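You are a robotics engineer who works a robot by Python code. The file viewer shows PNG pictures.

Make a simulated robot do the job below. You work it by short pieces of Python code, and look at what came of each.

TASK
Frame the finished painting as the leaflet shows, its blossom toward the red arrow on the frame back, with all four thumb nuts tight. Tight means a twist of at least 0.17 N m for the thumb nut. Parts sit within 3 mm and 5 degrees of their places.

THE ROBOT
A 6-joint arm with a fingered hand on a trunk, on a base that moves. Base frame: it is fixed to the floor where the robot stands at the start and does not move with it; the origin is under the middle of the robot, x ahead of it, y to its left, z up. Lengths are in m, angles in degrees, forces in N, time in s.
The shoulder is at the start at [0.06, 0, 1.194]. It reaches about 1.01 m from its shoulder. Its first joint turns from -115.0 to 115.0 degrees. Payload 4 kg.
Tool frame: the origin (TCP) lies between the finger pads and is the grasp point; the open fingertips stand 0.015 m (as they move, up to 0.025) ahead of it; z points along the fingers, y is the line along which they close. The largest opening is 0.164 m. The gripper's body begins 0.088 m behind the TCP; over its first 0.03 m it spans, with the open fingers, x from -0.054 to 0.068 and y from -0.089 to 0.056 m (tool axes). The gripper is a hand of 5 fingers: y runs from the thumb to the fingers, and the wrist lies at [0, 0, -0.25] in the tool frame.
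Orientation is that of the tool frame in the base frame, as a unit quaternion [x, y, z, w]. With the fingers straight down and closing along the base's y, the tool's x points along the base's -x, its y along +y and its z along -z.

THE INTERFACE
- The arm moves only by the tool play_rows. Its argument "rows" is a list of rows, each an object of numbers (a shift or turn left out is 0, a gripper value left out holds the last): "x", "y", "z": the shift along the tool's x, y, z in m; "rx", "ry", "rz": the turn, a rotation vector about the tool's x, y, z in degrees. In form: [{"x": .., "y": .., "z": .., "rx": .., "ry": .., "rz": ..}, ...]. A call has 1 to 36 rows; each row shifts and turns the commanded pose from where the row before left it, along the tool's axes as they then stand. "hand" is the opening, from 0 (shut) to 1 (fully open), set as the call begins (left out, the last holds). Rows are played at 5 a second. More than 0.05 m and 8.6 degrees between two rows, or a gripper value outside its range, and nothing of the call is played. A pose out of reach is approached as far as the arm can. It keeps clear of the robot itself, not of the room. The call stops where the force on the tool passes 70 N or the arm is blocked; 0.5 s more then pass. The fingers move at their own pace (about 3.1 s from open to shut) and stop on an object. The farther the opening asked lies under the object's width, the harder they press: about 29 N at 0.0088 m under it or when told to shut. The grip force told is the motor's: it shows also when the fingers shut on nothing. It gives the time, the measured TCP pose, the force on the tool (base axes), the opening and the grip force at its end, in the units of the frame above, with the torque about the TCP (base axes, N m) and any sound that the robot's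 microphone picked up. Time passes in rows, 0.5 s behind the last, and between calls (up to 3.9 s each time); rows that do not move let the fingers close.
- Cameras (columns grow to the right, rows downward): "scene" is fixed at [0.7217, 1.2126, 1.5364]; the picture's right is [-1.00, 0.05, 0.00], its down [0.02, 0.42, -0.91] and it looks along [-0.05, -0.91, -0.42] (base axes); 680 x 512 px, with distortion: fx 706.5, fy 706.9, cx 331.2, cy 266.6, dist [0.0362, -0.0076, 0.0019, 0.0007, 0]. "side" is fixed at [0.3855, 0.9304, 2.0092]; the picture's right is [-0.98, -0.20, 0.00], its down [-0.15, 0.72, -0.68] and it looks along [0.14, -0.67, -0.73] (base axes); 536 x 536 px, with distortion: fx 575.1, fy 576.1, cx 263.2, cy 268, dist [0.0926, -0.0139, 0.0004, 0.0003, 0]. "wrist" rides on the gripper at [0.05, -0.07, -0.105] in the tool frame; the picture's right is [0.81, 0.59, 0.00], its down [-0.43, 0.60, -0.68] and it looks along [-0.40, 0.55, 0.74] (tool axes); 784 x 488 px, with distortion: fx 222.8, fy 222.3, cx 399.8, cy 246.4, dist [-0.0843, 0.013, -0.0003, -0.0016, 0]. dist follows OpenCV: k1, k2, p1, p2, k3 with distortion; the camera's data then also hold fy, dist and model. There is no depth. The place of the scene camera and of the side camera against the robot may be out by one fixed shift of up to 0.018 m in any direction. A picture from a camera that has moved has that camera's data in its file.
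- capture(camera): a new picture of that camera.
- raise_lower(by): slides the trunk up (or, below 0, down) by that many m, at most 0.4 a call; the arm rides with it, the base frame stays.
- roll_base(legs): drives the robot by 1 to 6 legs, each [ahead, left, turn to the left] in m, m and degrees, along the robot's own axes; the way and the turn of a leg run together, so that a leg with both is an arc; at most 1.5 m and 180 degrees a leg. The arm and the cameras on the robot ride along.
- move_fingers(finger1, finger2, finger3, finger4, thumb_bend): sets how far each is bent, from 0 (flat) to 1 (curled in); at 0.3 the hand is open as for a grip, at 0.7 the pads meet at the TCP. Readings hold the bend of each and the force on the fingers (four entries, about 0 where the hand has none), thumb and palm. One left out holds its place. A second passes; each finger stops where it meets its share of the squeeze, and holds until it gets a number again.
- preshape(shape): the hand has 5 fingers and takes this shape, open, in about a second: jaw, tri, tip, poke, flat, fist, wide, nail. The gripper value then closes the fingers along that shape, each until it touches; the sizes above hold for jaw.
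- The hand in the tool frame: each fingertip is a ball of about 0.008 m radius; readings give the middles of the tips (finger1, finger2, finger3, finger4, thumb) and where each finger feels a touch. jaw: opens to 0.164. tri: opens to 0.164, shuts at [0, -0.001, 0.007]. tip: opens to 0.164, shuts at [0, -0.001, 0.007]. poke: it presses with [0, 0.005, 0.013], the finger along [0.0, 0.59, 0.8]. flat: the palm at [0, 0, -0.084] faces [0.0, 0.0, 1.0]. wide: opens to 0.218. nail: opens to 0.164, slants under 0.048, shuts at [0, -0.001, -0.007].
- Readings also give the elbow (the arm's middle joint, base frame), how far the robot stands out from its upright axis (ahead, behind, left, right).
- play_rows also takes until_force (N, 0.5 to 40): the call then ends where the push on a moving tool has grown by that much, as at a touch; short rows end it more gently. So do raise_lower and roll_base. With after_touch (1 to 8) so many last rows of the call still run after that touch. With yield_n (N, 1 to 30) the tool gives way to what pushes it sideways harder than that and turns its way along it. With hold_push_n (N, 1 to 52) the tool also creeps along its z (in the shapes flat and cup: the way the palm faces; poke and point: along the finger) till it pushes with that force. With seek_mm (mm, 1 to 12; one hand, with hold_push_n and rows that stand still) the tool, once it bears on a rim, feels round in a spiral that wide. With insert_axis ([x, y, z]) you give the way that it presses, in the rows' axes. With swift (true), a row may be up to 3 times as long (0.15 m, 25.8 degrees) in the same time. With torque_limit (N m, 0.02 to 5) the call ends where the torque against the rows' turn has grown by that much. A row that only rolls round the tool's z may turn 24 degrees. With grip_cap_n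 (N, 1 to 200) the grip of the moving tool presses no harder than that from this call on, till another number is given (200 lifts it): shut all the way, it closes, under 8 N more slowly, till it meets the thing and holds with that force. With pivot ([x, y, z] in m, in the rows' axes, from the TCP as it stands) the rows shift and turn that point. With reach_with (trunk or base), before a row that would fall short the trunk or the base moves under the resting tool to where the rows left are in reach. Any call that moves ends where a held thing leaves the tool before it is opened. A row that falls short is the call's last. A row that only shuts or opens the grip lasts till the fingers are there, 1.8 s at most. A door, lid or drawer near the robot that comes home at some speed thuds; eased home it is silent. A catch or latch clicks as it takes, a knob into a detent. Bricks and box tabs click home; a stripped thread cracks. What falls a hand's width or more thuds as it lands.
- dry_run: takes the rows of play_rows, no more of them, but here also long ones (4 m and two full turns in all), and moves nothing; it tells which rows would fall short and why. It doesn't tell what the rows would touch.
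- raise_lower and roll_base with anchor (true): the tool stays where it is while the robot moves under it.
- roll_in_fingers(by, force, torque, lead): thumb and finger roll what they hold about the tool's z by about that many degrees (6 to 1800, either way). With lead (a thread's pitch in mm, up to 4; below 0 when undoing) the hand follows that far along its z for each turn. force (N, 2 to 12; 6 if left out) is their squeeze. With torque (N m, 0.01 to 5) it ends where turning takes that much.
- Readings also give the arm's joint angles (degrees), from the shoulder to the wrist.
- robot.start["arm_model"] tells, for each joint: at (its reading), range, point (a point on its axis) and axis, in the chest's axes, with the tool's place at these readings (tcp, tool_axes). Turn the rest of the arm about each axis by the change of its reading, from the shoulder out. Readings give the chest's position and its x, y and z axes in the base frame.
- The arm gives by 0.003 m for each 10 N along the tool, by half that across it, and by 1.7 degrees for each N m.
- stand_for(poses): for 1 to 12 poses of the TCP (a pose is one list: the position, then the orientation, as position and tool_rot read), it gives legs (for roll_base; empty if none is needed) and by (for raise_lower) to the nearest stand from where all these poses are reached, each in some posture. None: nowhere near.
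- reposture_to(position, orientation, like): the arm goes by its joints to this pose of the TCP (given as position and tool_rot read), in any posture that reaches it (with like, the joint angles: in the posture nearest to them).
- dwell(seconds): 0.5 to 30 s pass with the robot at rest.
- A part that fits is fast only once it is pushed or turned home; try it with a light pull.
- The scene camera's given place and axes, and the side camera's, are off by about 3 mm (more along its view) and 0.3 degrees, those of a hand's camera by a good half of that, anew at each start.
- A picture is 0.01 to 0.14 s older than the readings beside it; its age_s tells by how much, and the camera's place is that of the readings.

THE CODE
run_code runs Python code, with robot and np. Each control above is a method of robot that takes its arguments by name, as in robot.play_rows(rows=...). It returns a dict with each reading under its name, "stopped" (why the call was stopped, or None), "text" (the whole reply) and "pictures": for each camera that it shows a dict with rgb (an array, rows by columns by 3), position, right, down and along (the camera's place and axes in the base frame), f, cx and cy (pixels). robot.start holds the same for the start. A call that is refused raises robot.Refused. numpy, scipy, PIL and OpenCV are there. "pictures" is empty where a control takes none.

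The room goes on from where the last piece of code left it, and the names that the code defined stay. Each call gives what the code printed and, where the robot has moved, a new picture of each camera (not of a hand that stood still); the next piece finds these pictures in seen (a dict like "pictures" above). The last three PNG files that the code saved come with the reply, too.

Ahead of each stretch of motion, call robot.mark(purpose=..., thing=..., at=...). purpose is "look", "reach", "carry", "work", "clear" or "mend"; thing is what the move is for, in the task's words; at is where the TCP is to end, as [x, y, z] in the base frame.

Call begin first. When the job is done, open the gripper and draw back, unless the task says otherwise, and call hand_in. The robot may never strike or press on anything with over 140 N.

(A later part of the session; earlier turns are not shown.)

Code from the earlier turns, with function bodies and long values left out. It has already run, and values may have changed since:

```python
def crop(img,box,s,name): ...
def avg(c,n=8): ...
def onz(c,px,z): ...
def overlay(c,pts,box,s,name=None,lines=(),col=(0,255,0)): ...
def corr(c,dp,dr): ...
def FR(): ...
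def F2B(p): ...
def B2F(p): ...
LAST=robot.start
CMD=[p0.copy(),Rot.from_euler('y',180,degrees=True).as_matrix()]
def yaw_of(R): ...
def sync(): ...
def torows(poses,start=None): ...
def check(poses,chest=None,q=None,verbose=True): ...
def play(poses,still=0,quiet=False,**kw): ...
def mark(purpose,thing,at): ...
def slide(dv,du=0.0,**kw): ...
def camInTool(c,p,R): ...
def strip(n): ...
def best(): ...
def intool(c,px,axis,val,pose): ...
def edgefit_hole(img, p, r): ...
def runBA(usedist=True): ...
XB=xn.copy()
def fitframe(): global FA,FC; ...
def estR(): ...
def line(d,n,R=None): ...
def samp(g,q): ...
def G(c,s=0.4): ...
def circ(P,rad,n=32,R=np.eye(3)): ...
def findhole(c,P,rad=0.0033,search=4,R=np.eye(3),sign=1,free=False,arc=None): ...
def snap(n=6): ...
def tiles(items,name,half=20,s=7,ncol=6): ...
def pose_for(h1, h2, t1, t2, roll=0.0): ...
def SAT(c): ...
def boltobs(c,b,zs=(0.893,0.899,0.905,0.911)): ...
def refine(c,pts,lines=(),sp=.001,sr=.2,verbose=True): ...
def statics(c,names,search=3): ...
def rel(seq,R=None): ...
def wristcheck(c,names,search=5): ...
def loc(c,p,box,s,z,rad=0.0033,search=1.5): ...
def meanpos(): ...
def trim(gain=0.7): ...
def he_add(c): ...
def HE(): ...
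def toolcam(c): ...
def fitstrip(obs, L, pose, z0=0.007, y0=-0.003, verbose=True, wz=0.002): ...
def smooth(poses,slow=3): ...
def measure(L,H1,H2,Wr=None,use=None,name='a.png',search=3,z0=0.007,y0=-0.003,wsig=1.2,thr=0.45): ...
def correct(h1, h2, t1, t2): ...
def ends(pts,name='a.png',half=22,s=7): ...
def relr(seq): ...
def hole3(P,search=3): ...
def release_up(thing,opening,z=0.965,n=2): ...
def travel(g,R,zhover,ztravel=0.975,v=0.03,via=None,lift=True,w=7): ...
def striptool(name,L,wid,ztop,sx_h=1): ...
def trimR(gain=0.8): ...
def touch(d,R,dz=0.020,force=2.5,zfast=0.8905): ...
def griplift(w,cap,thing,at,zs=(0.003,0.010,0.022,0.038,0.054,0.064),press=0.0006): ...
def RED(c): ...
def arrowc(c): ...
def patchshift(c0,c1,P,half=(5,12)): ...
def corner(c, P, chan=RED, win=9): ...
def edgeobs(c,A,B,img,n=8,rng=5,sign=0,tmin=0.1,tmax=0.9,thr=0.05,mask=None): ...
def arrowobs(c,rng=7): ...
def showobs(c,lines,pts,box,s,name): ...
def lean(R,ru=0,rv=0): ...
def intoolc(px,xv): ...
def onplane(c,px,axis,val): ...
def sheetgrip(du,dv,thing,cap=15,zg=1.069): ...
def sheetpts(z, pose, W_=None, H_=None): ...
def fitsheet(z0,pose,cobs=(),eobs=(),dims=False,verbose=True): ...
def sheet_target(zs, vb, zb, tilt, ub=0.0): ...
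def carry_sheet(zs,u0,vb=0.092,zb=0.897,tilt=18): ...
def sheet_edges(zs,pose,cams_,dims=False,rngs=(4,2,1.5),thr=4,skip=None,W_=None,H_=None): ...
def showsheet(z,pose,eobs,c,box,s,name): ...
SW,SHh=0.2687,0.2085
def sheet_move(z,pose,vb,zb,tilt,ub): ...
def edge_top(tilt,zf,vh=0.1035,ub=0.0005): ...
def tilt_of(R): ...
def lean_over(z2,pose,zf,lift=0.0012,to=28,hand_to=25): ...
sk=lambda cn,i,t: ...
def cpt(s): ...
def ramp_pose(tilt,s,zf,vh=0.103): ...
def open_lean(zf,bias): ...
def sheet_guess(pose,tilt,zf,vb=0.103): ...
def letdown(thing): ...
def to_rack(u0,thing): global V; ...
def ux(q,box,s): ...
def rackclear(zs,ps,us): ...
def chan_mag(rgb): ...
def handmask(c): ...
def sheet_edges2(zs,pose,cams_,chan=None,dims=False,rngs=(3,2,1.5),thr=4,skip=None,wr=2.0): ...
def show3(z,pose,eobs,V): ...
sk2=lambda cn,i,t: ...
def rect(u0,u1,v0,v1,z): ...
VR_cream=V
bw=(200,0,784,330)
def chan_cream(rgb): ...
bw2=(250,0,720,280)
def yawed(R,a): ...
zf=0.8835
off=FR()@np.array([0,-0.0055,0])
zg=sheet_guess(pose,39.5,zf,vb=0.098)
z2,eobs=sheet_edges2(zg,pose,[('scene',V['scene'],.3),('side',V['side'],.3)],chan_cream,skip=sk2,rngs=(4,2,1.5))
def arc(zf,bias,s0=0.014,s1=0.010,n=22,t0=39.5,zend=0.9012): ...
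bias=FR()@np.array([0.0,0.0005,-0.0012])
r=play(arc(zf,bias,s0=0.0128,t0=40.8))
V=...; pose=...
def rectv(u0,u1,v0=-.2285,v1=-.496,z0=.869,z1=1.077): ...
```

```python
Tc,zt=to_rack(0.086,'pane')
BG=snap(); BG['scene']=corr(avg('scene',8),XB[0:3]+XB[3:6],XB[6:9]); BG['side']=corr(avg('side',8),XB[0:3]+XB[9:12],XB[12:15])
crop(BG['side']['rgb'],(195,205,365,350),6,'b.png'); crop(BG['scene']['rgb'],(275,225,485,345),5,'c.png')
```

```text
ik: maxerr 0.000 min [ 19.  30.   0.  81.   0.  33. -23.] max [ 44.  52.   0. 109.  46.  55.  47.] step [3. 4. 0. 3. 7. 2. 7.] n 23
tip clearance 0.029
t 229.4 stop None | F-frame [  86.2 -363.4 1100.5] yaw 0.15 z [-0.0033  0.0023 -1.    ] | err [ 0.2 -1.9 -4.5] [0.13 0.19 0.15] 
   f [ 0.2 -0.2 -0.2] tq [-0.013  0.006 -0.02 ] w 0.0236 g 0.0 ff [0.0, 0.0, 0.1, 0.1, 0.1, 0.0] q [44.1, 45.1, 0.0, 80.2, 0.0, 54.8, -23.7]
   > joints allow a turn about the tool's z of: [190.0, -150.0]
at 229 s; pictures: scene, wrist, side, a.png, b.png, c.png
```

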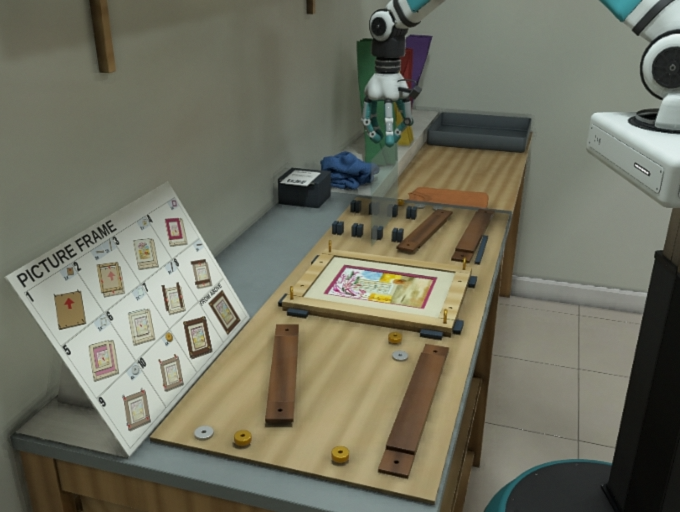

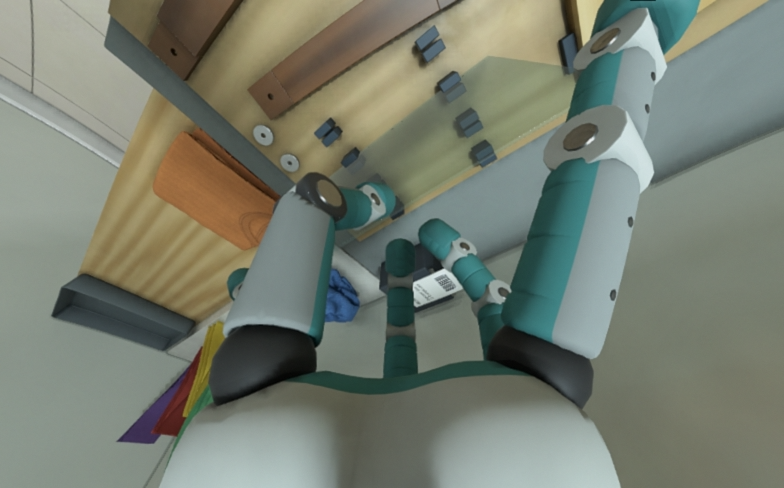

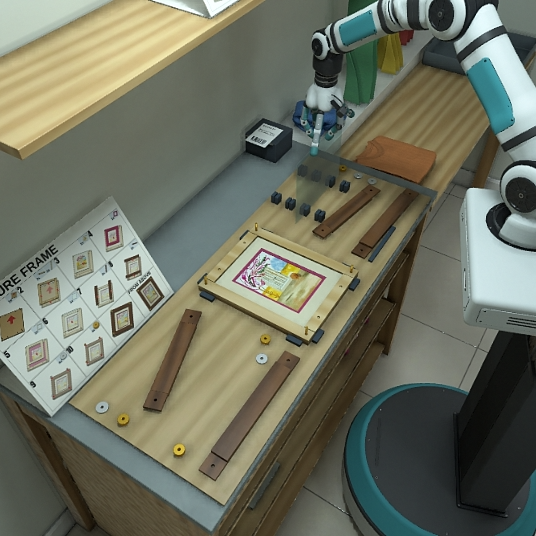

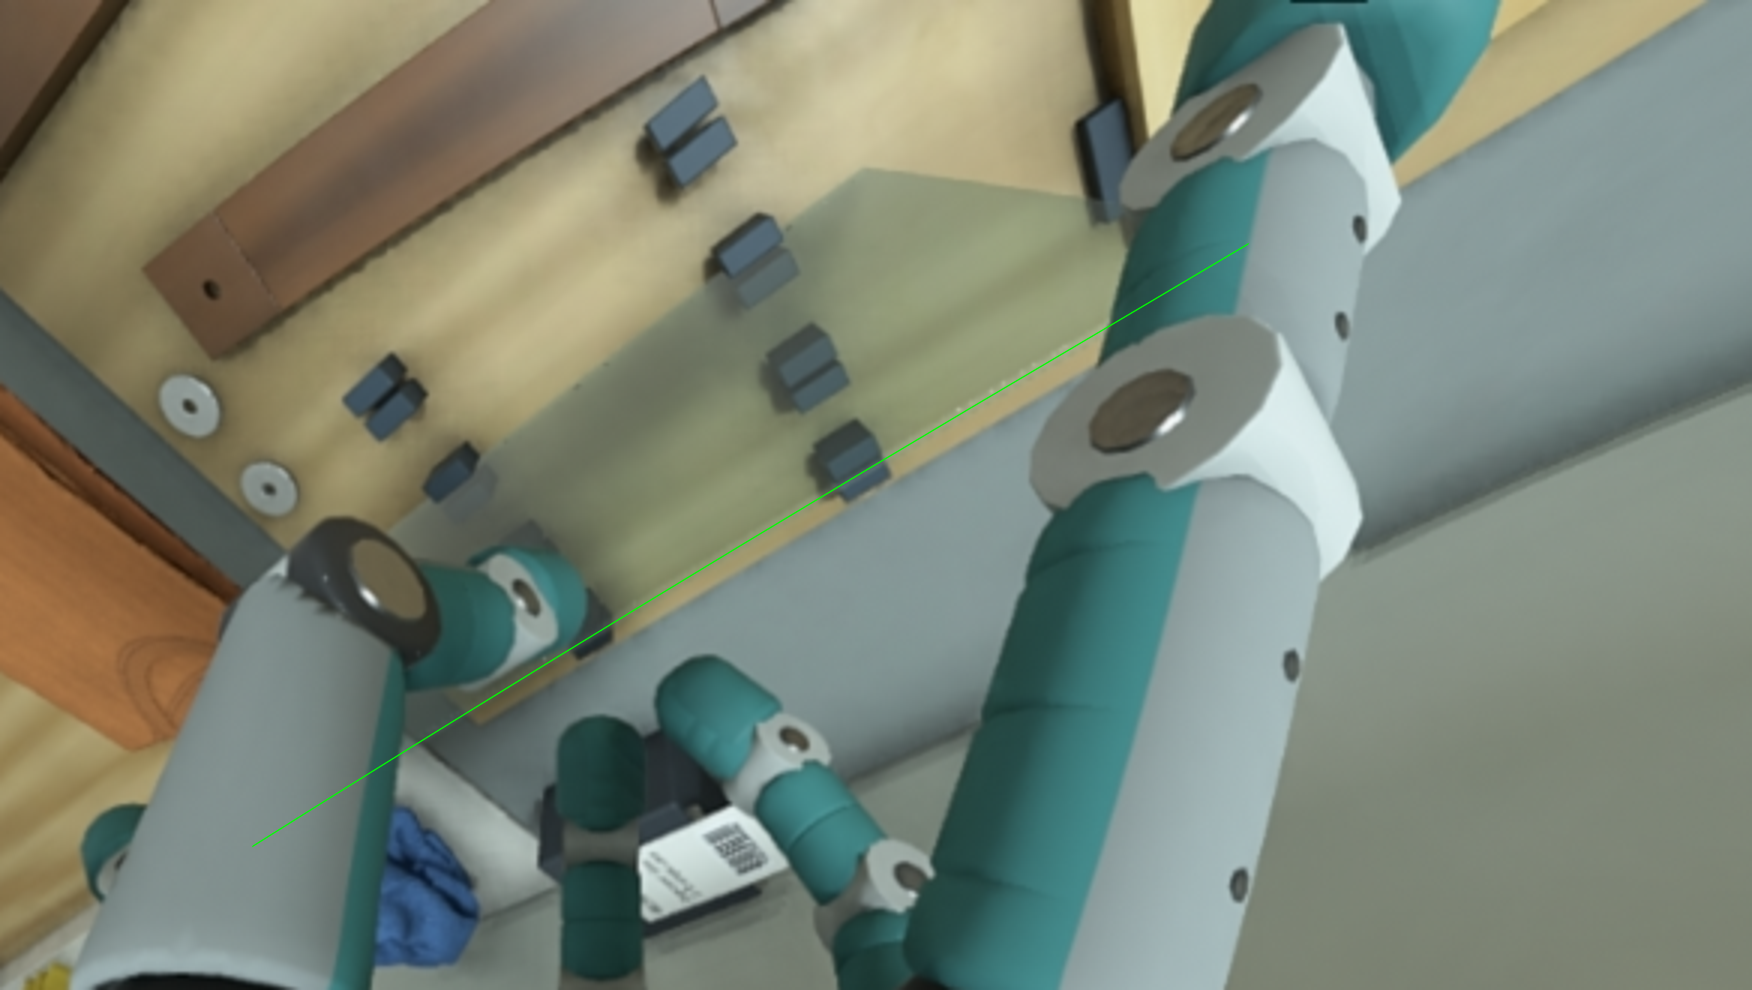

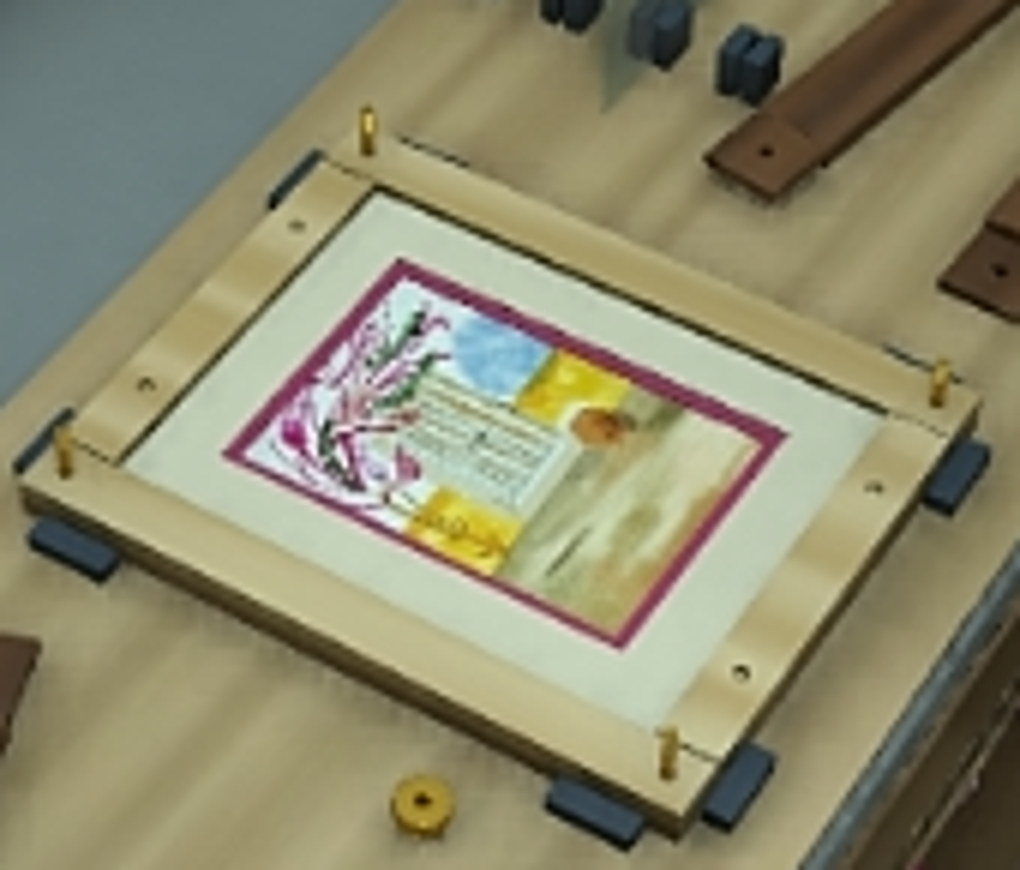

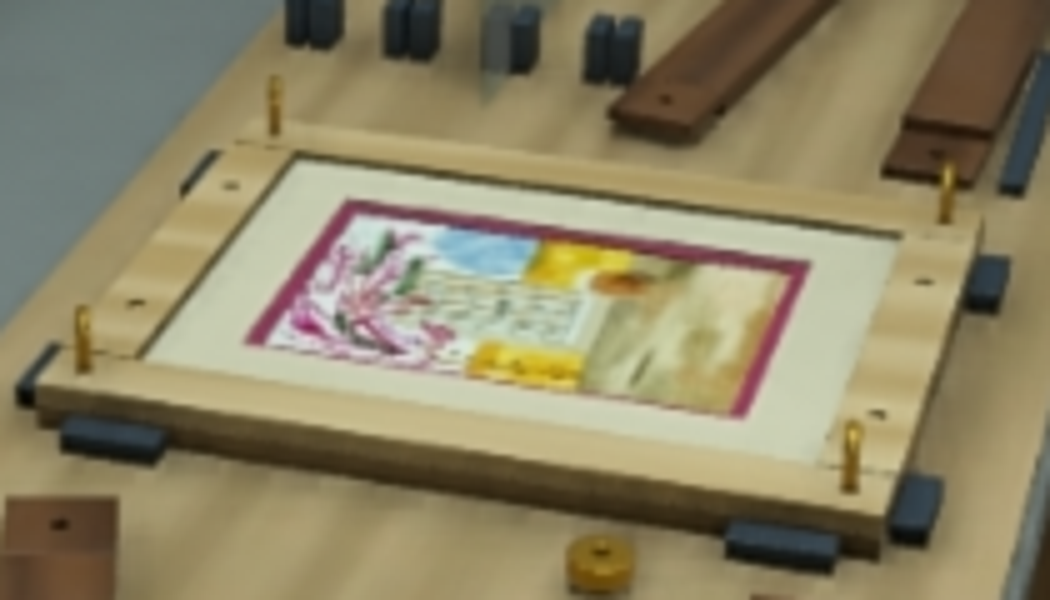

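```python
VR_pane=V
ok=sheetgrip(-0.5,0.8,'pane',cap=20,zg=1.0675)
V=snap(); pose=(meanpos(),estR())
z0=np.array([0,0,-.007,np.radians(2),np.radians(0),np.radians(0),SW,SHh])
P=sheetpts(z0,pose)
bs=(330,60,470,260); bd=(270,70,390,240)
overlay(V['scene'],[],bs,5,'a.png',lines=[list(P)+[P[0]]])
overlay(V['side'],[],bd,6,'b.png',lines=[list(P)+[P[0]]])
overlay(V['wrist'],[],(200,0,784,330),2,'c.png',lines=[list(P)+[P[0]]]);
r=robot.capture(camera='wrist'); print(LAST['ft_force'])
```

```text
t 232.0 stop None | F-frame [  85.6 -361.3 1069.5] yaw 0.15 z [-0.0033  0.0023 -1.    ] | err [-0.9  1.1  1. ] [0.13 0.19 0.15] 
   f [ 0.2 -0.3 -0.3] tq [-0.016  0.015 -0.01 ] w 0.0236 g 0.0 ff [0.1, 0.0, 0.0, 0.0, 0.1, 0.1] q [43.9, 47.9, 0.0, 80.7, 0.0, 51.6, -23.5]
   > joints allow a turn about the tool's z of: [190.0, -150.0]
t 234.3 stop None | F-frame [  85.  -360.9 1065.5] yaw 0.15 z [-0.0033  0.0023 -1.    ] | err [-1.5  1.5 -3. ] [0.13 0.19 0.15] 
   f [-2.   1.1  0.7] tq [ 0.006  0.013 -0.01 ] w 0.0001 g 20.1 ff [0.0, 14.8, 14.7, 0.0, 21.5, 0.0] q [43.9, 48.0, 0.0, 80.7, 0.0, 51.5, -23.5]
   > mean force: [-0.93, 0.42, 0.0]
   > touch: [-, [0.0038, 0.0044, 0.007], [-0.0041, 0.0041, 0.008], -, [0.0002, -0.0018, 0.0056]]
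   > joints allow a turn about the tool's z of: [190.0, -150.0]
[[0.1006, -0.0334, 0.0], [0.0056, 0.0073, 0.0071], [-0.0062, 0.0076, 0.0078], [-0.0927, -0.03, 0.0034], [-0.0003, -0.0042, 0.0061]]
t 236.2 stop None | F-frame [  86.4 -362.8 1127.2] yaw 0.15 z [-0.0033  0.0023 -1.    ] | err [-0.1 -0.4  0.7] [0.13 0.19 0.15] 
   f [ 0.4  0.3 -1.1] tq [ 0.005 -0.041 -0.04 ] w 0.0001 g 20.4 ff [0.1, 16.6, 16.6, 0.0, 20.5, 0.0] q [43.9, 42.8, 0.0, 80.2, 0.0, 57.1, -23.5]
   > touch: [-, [0.0039, 0.0036, 0.0069], [-0.0026, 0.0032, 0.0082], -, [0.0, 0.0, 0.0065]]
   > joints allow a turn about the tool's z of: [190.0, -150.0]
[[0.1006, -0.0334, 0.0], [0.0056, 0.0073, 0.0071], [-0.0062, 0.0076, 0.0078], [-0.089, -0.0289, 0.0046], [-0.0003, -0.0042, 0.0061]]
[0.5, 0.1, -1.1]
at 236 s; pictures: scene, wrist, side, a.png, b.png, c.png
```

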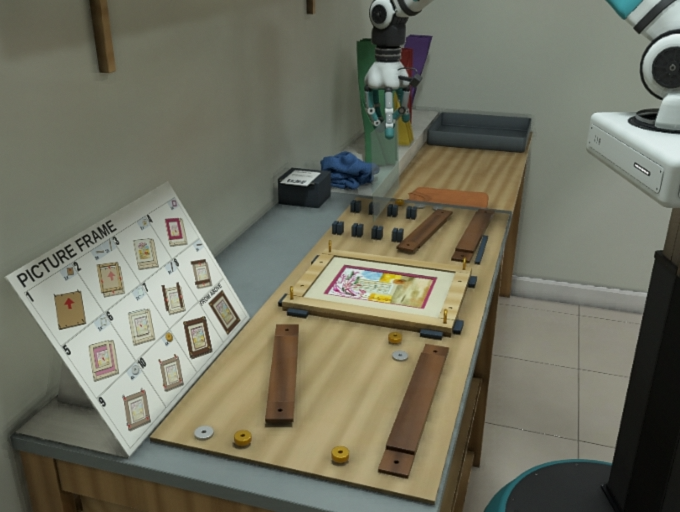

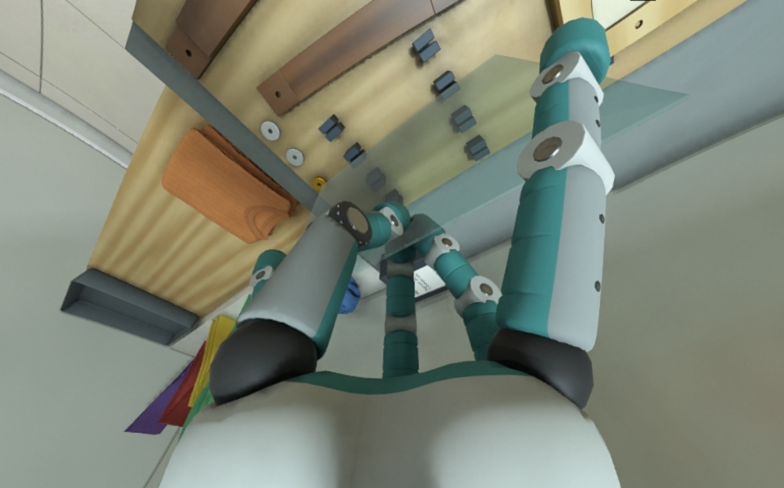

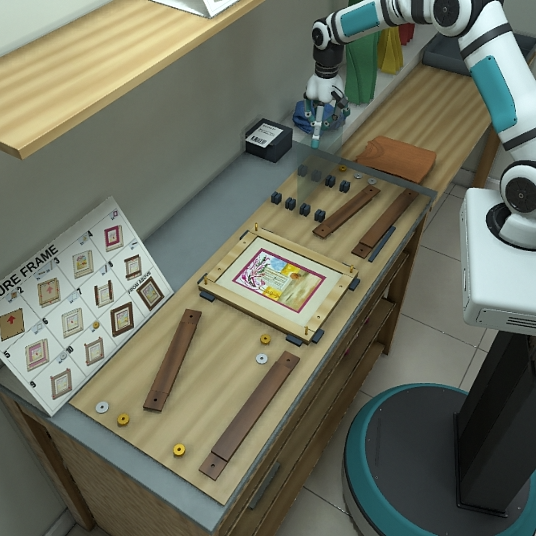

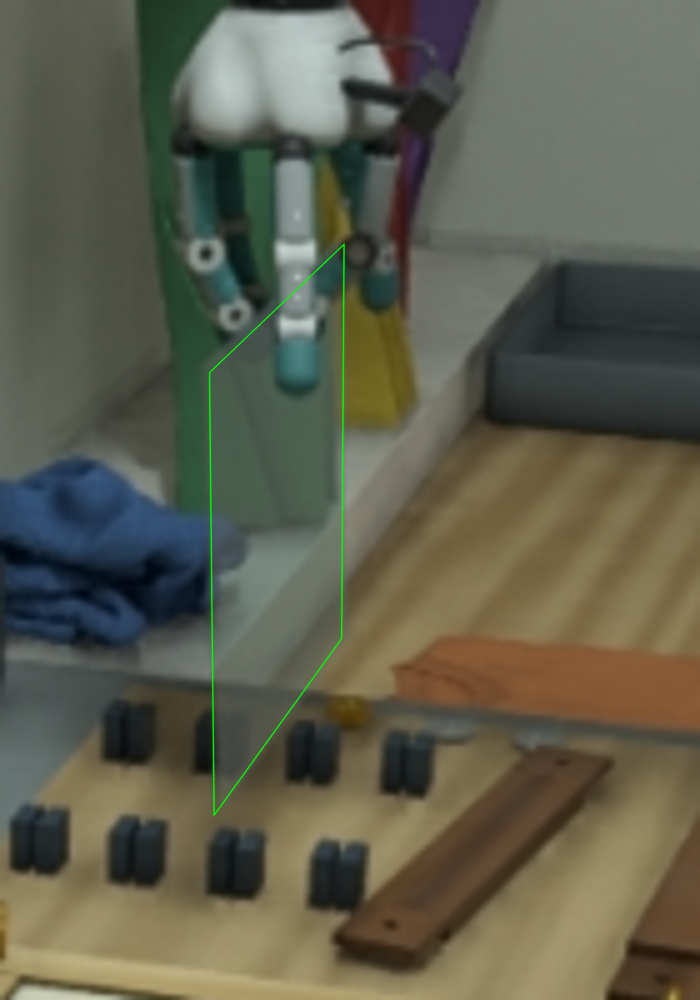

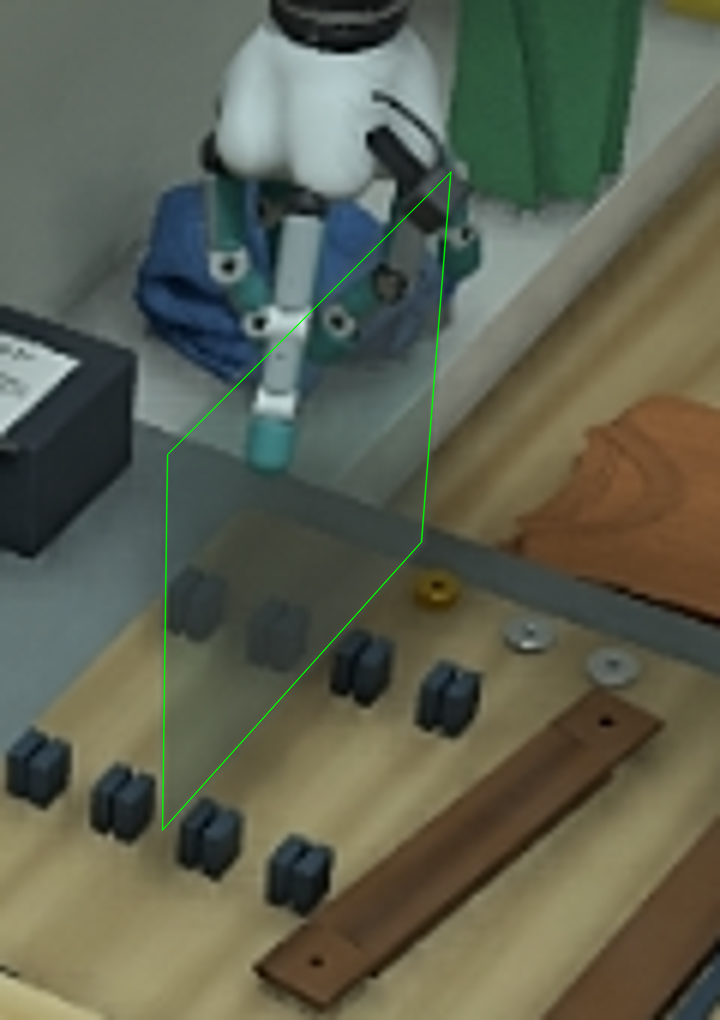

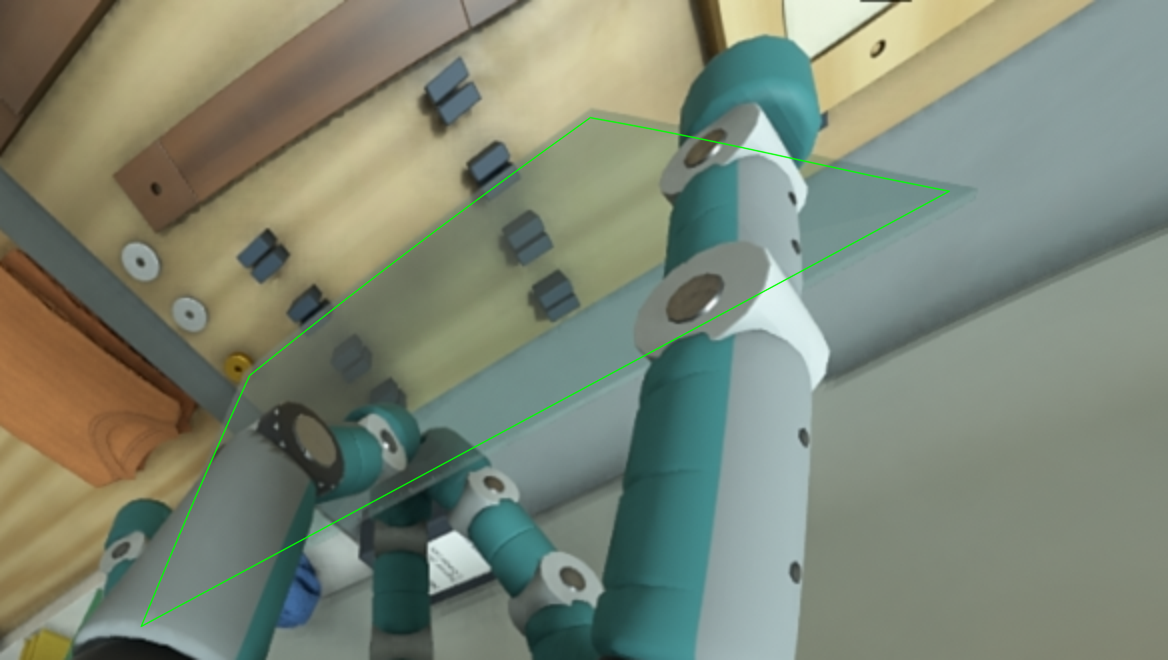

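```python
cobs=[(V['scene'],0,ux((208,370),bs,5),1),(V['scene'],3,ux((214,815),bs,5),1),
      (V['side'],0,ux((166,452),bd,6),1),(V['side'],3,ux((163,830),bd,6),1),
      (V['wrist'],0,ux((974,189),bw,2),1.5),(V['wrist'],3,ux((593,109),bw,2),1.5),(V['wrist'],2,ux((243,376),bw,2),2.5)]
zs=fitsheet(np.array([0,0,-.008,0.03,0,0.]),pose,cobs)
trim(); ps=carry_sheet(zs,0.086,vb=0.094,zb=0.897,tilt=5)
low=[np.round(B2F(sheetpts(zs,p))[2:]*1000).tolist() for p in ps[::3]]; print(low)
play(ps,still=2); trim(); trimR()
V=snap(); pose=(meanpos(),estR())
z2=np.concatenate([zs[:6],[SW,SHh]]); show3(z2,pose,[],V)
```

```text
sheet in tool [ 2.2  0.2 -9.3] [ 2.85 -0.06  0.24] [] rms 0.46
[[  87.8 -225.8 1136.9]
 [  87.4 -494.5 1136.7]
 [  76.4 -494.4  928.5]
 [  76.8 -225.7  928.6]]
lowest on the way 0.9346
ik: maxerr 0.000 min [  0.  27.   0.  81.  -0.  42. -23.] max [ 44.  42.   0. 107.   3.  56. 108.] step [3. 1. 0. 2. 0. 1. 8.] n 33
[[[76.0, -489.0, 929.0], [77.0, -221.0, 929.0]], [[76.0, -440.0, 935.0], [76.0, -171.0, 935.0]], [[76.0, -356.0, 936.0], [76.0, -88.0, 936.0]], [[76.0, -273.0, 936.0], [76.0, -5.0, 936.0]], [[52.0, -204.0, 936.0], [85.0, 63.0, 936.0]], [[-11.0, -151.0, 936.0], [114.0, 87.0, 936.0]], [[-66.0, -84.0, 936.0], [135.0, 95.0, 936.0]], [[-109.0, -2.0, 935.0], [142.0, 93.0, 936.0]], [[-131.0, 67.0, 935.0], [137.0, 86.0, 935.0]], [[-134.0, 85.0, 932.0], [134.0, 85.0, 932.0]], [[-134.0, 92.0, 907.0], [134.0, 92.0, 907.0]]]
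t 244.1 stop None | F-frame [  -2.3   77.5 1094.7] yaw -89.75 z [-0.0046  0.0358 -0.9994] | err [-0.1  1.1 -0.8] [-0.1   0.33  0.03] 
   f [ 1.   0.3 -1.6] tq [-0.029  0.021 -0.06 ] w 0.0001 g 20.4 ff [0.0, 17.2, 17.0, 0.1, 20.4, 0.1] q [0.4, 31.2, 0.0, 105.8, 3.1, 42.4, 107.6]
   > mean force: [-0.18, 0.15, -1.62]
   > touch: [-, [0.0028, 0.0048, 0.0075], [-0.003, 0.0048, 0.008], -, [0.0005, 0.0004, 0.0053]]
   > joints allow a turn about the tool's z of: [60.0, -280.0]
at 244 s; pictures: scene, wrist, side, a.png, b.png, c.png
```

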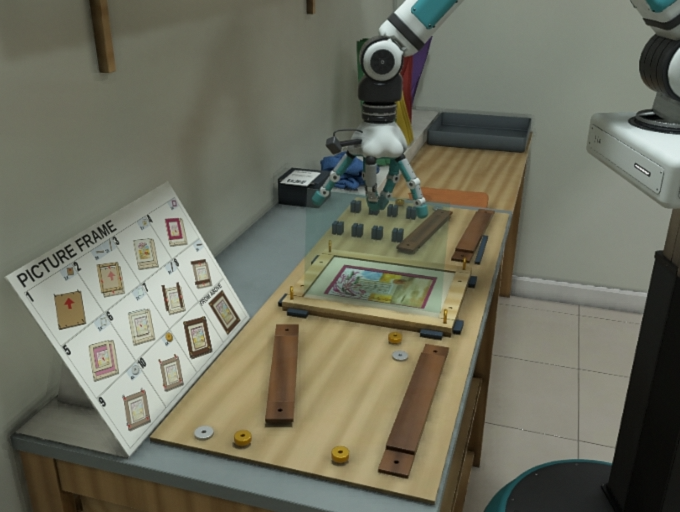

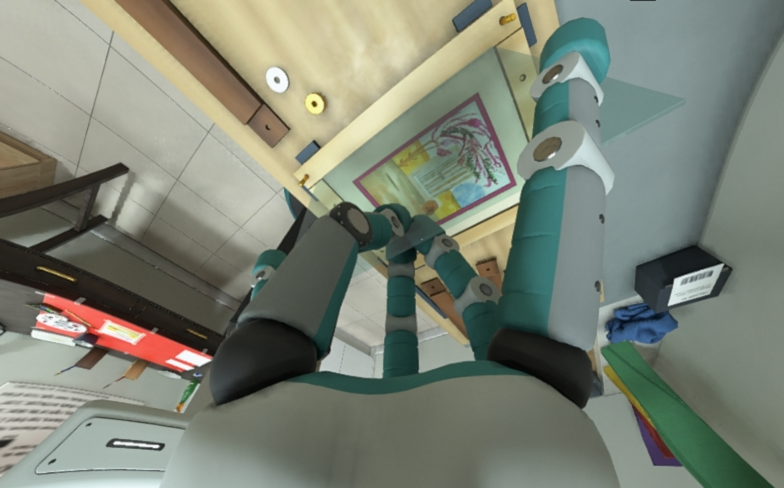

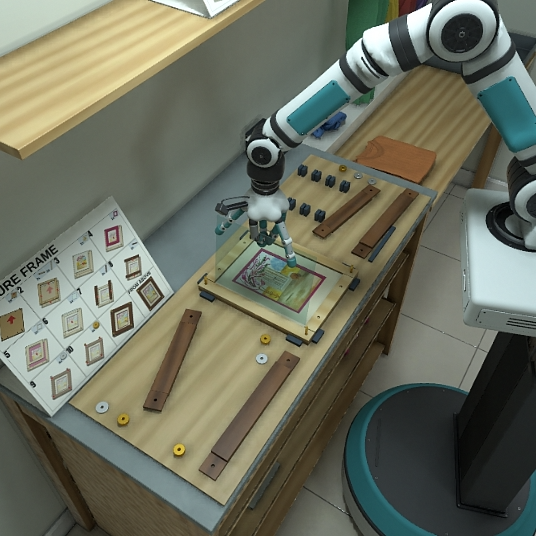

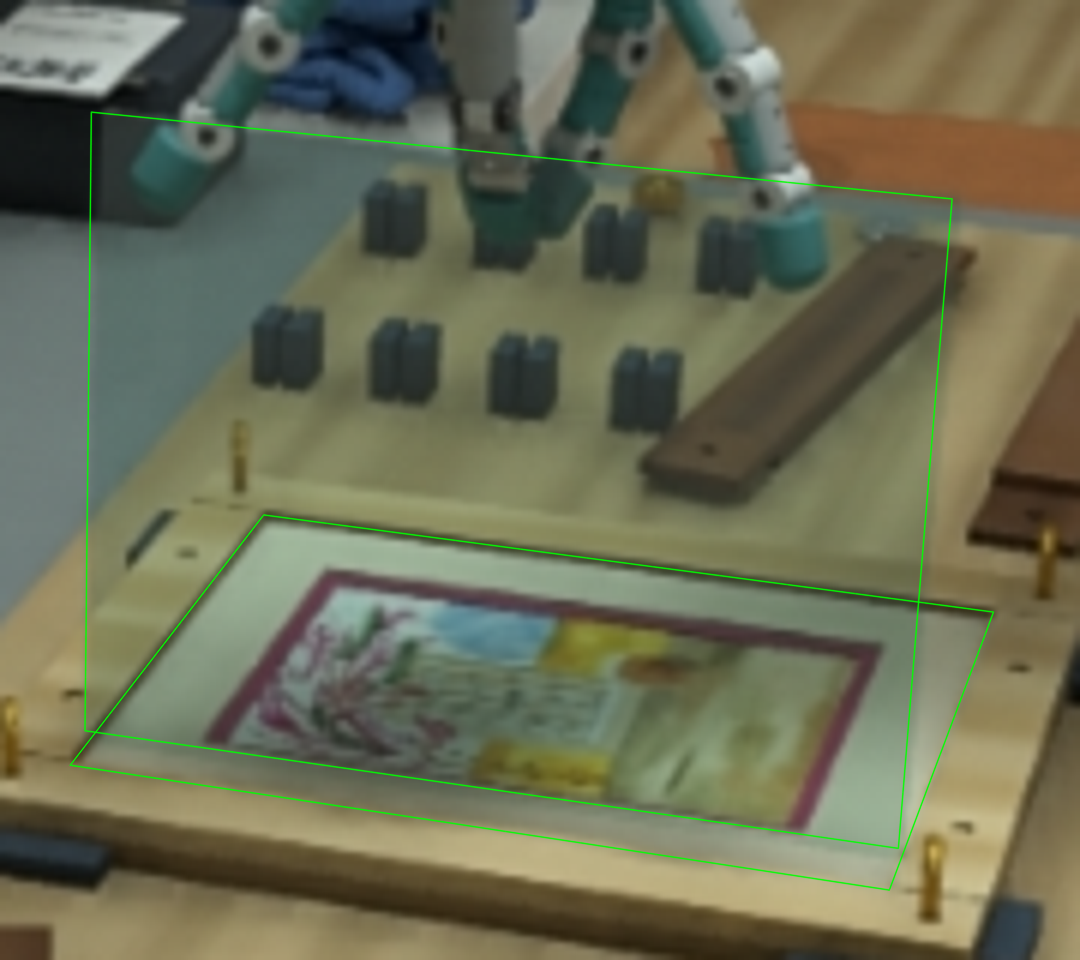

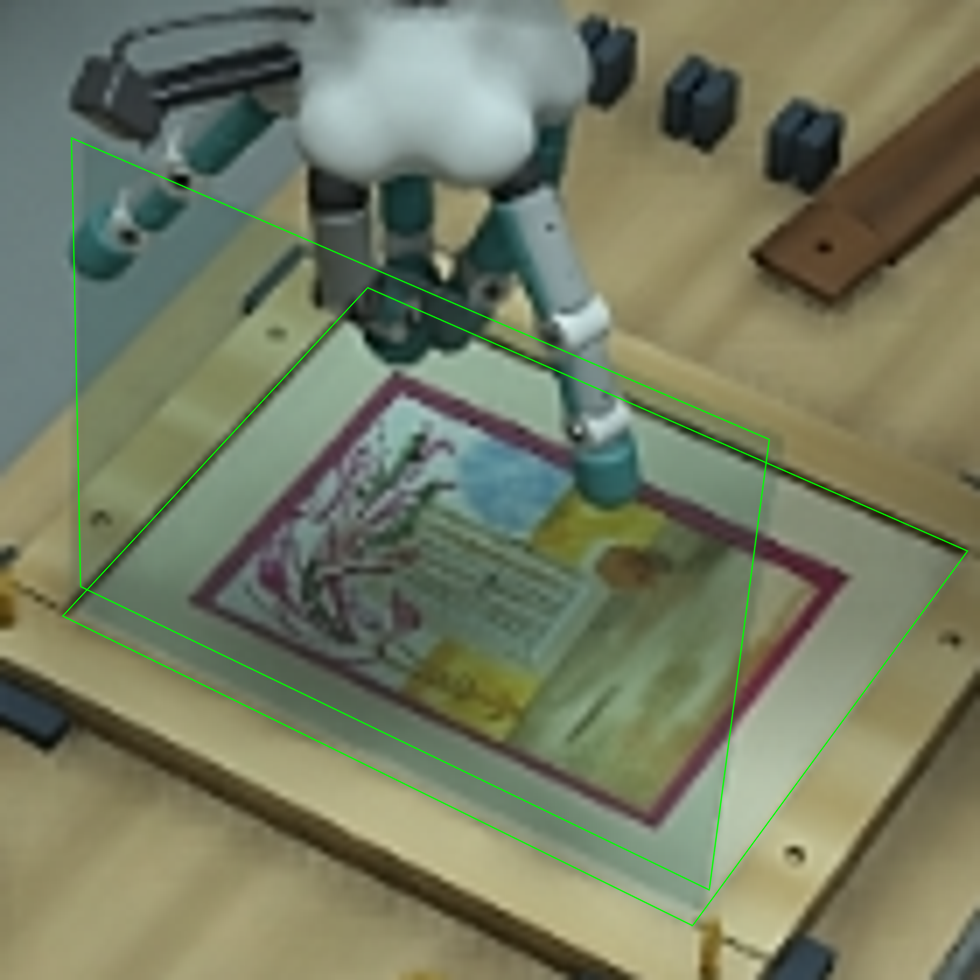

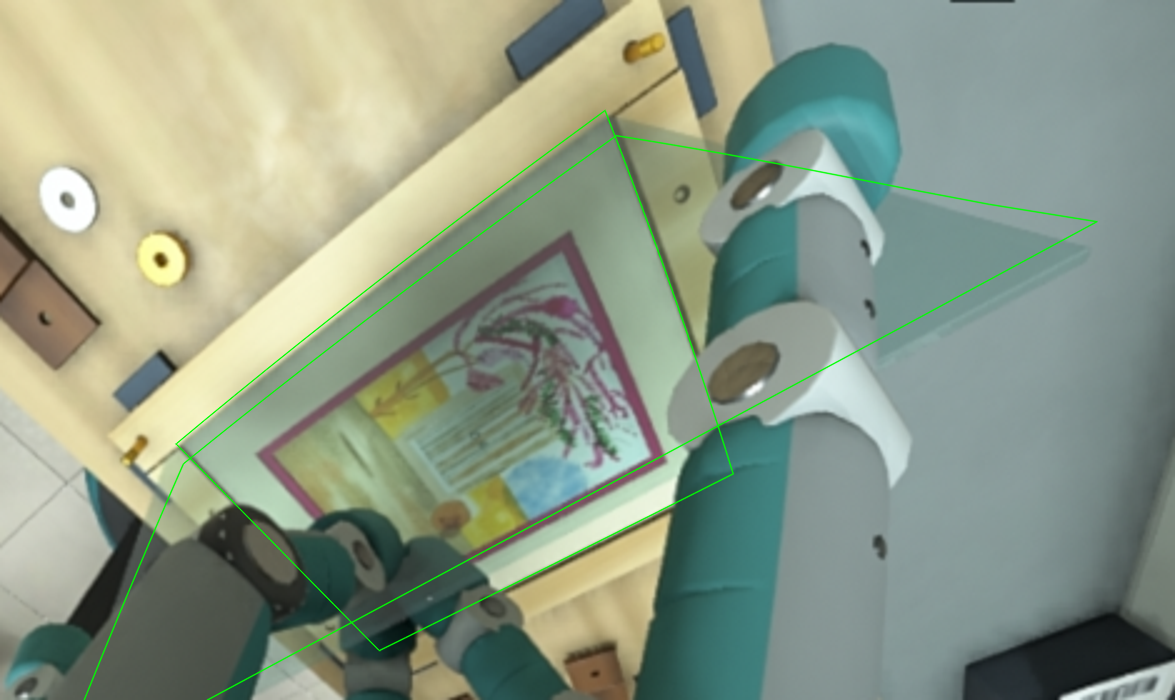

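```python
def hi(cn,n=10):
    return corr(avg(cn,n),XB[0:3]+(XB[3:6] if cn=='scene' else XB[9:12]),XB[6:9] if cn=='scene' else XB[12:15])
def lr(rgb):
    f=rgb.astype(np.float32)+8; return np.log(f[...,1]/f[...,0])
def tint(c,cn):
    d=lr(c['rgb'])-lr(BG[cn]['rgb']); d-=np.median(d)
    return d
V['scene']=hi('scene'); V['side']=hi('side')
for cn,box,s,nm in [('scene',(290,170,470,330),6,'a.png'),('side',(205,195,345,335),7,'b.png')]:
    d=tint(V[cn],cn); g=np.clip(128+d*700,0,255).astype(np.uint8)
    crop(np.dstack([g]*3),box,s,nm)
w=V['wrist']['rgb'].astype(np.float32)
crop(V['wrist']['rgb'],(280,0,560,230),4.5,'c.png')
```

```text
at 244 s; pictures: a.png, b.png, c.png
```

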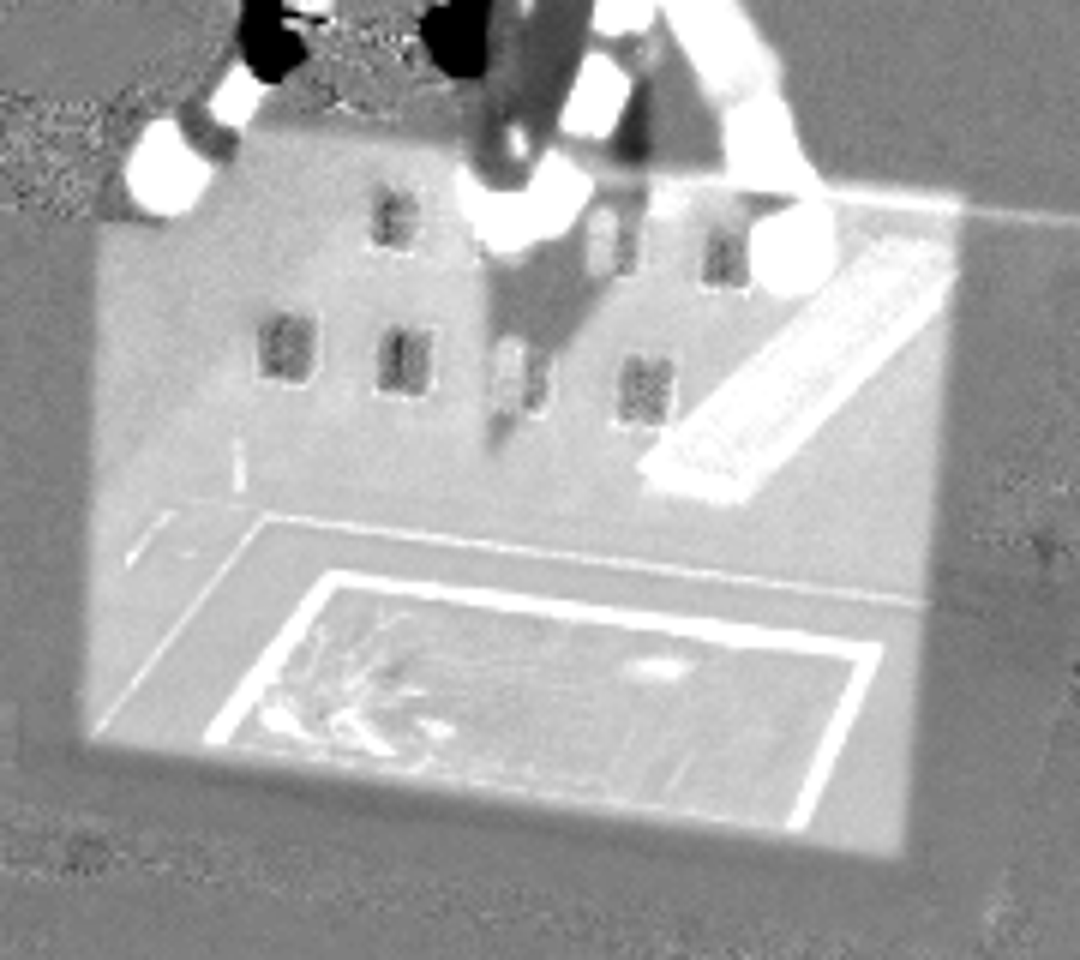

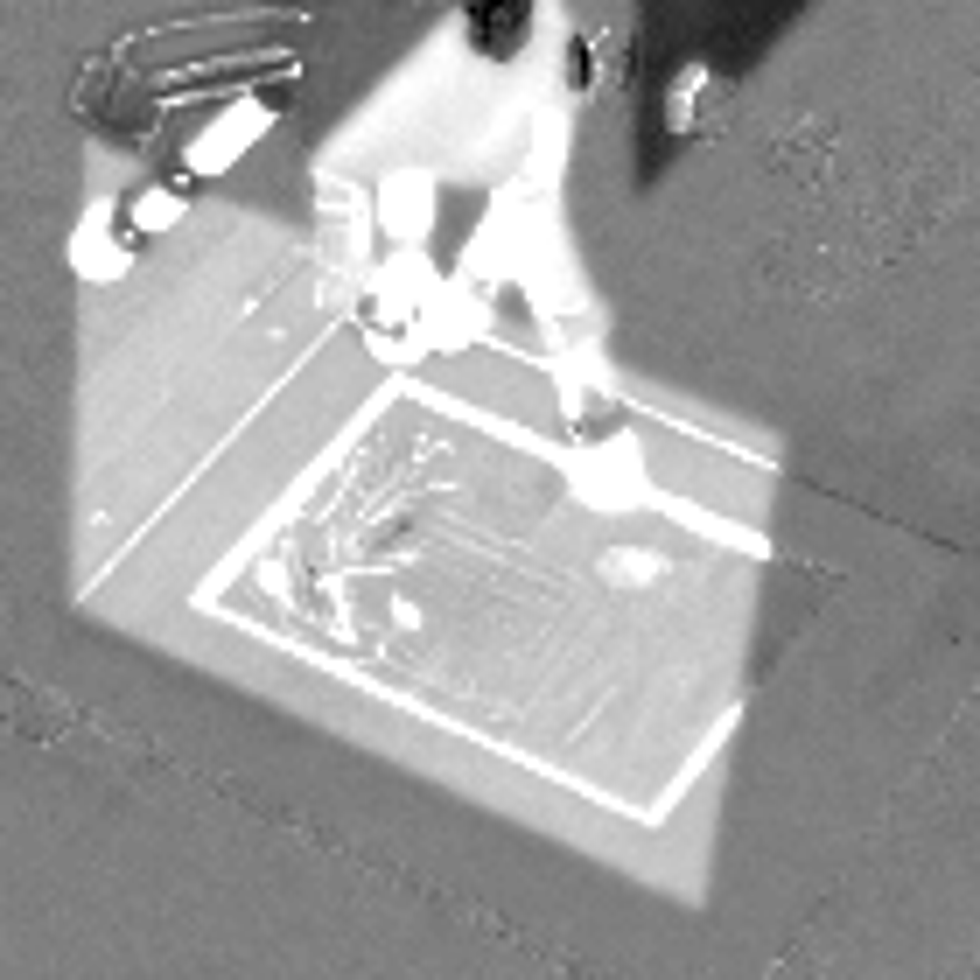

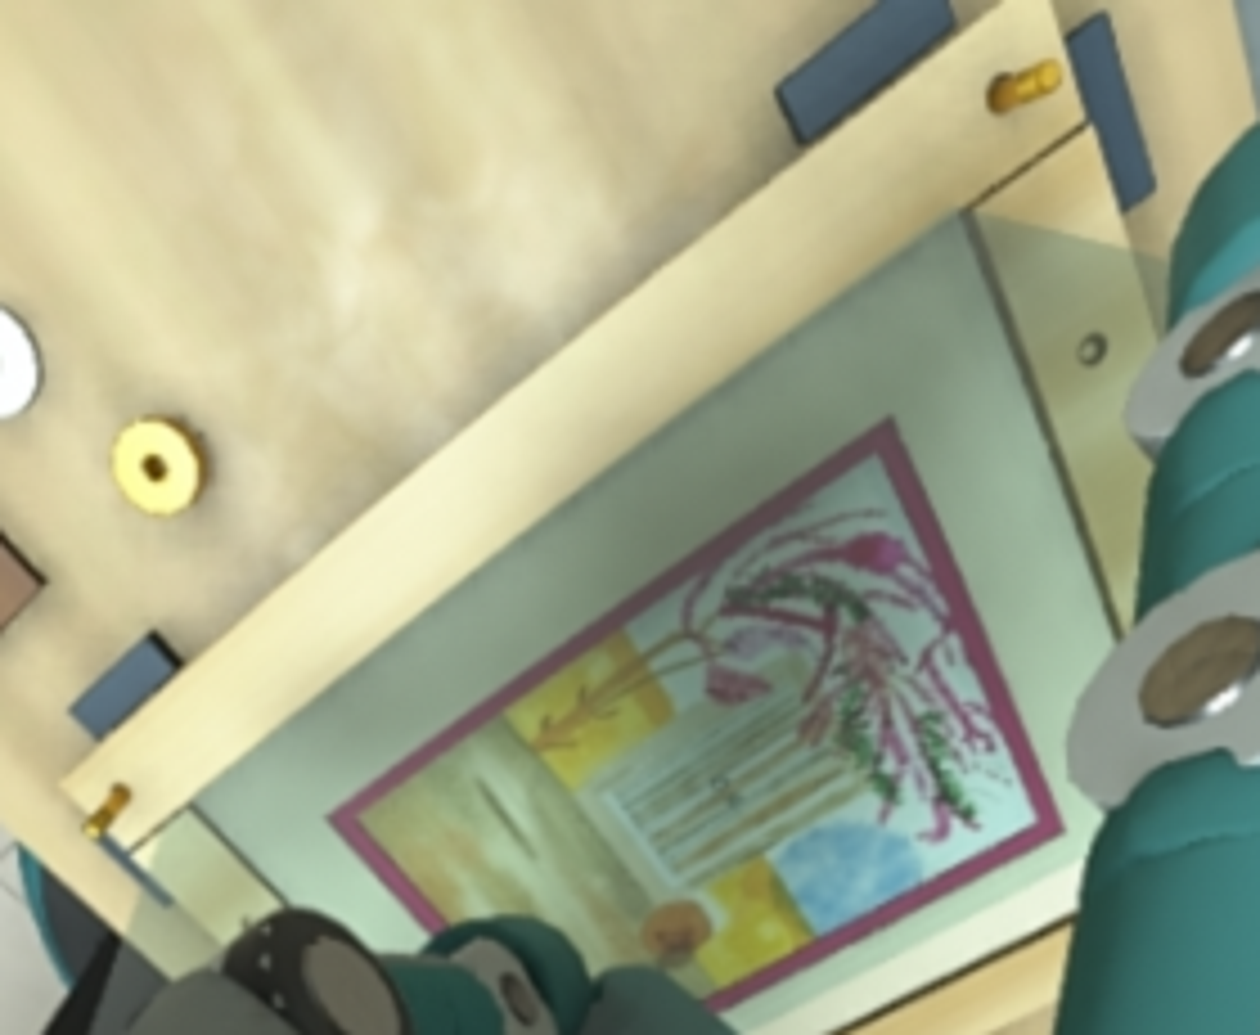

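```python
def pane_cams(V):
    out=[]
    for cn in ('scene','side'):
        c=dict(V[cn]); d=tint(V[cn],cn); g=np.clip(128+d*700,100,205)
        c['rgb']=np.dstack([g]*3).astype(np.uint8); out.append((cn,c,.3))
    return out
def pane_fit(z,pose,V,rngs=(3,2,1.5),dims=False,extra_skip=None):
    cs=pane_cams(V)
    skp=lambda cn,i,t:(cn=='scene' and ((i==3 and t>0.8) or (i==0 and t<0.2))) or (extra_skip and extra_skip(cn,i,t))
    z2,eobs=sheet_edges2(z,pose,cs,lambda rgb:np.ascontiguousarray(rgb[...,0].astype(np.float32)),rngs=rngs,dims=dims,skip=skp,thr=6)
    showsheet(z2,pose,eobs,cs[0][1],(290,170,470,330),6,'a.png'); showsheet(z2,pose,eobs,cs[1][1],(205,195,345,335),7,'b.png')
    showsheet(z2,pose,[],V['wrist'],(250,0,720,280),2.5,'c.png')
    return z2
cobs=[(V['scene'],1,ux((965,196),(290,170),6),.5),(V['scene'],2,ux((903,860),(290,170),6),.5),(V['scene'],3,ux((84,742),(290,170),6),.5),
      (V['side'],0,ux((84,138),(205,195),7),.5),(V['side'],1,ux((786,436),(205,195),7),.5),(V['side'],2,ux((704,910),(205,195),7),.5),(V['side'],3,ux((72,606),(205,195),7),.5),
      (V['wrist'],0,ux((1090,250),bw2,2.5),2),(V['wrist'],3,ux((965,208),(280,0),4.5),1.5)]
zc=fitsheet(zs,pose,cobs)
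z3=pane_fit(zc,pose,V,dims=True)
z2=pane_fit(zc,pose,V)
```

```text
sheet in tool [-1.   3.  -9.5] [ 6.33  0.   -0.04] [] rms 1.3
[[ 131.1   75.1 1103.7]
 [-137.6   73.6 1104.7]
 [-138.5  104.1  898.4]
 [ 130.1  105.6  897.4]]
sheet in tool [-0.9  3.4 -9.2] [ 6.83 -0.05 -0.07] [0.268  0.2078] rms 1.04
[[ 130.9   74.8 1103.3]
 [-137.1   73.2 1104.6]
 [-138.2  105.4  899.3]
 [ 129.8  107.   898.1]]
sheet in tool [-0.6  3.2 -9.8] [ 6.68 -0.12  0.17] [] rms 1.02
[[ 131.5   74.4 1103.6]
 [-137.2   73.9 1105.3]
 [-138.6  105.6  899.2]
 [ 130.1  106.2  897.6]]
at 244 s; pictures: a.png, b.png, c.png
```

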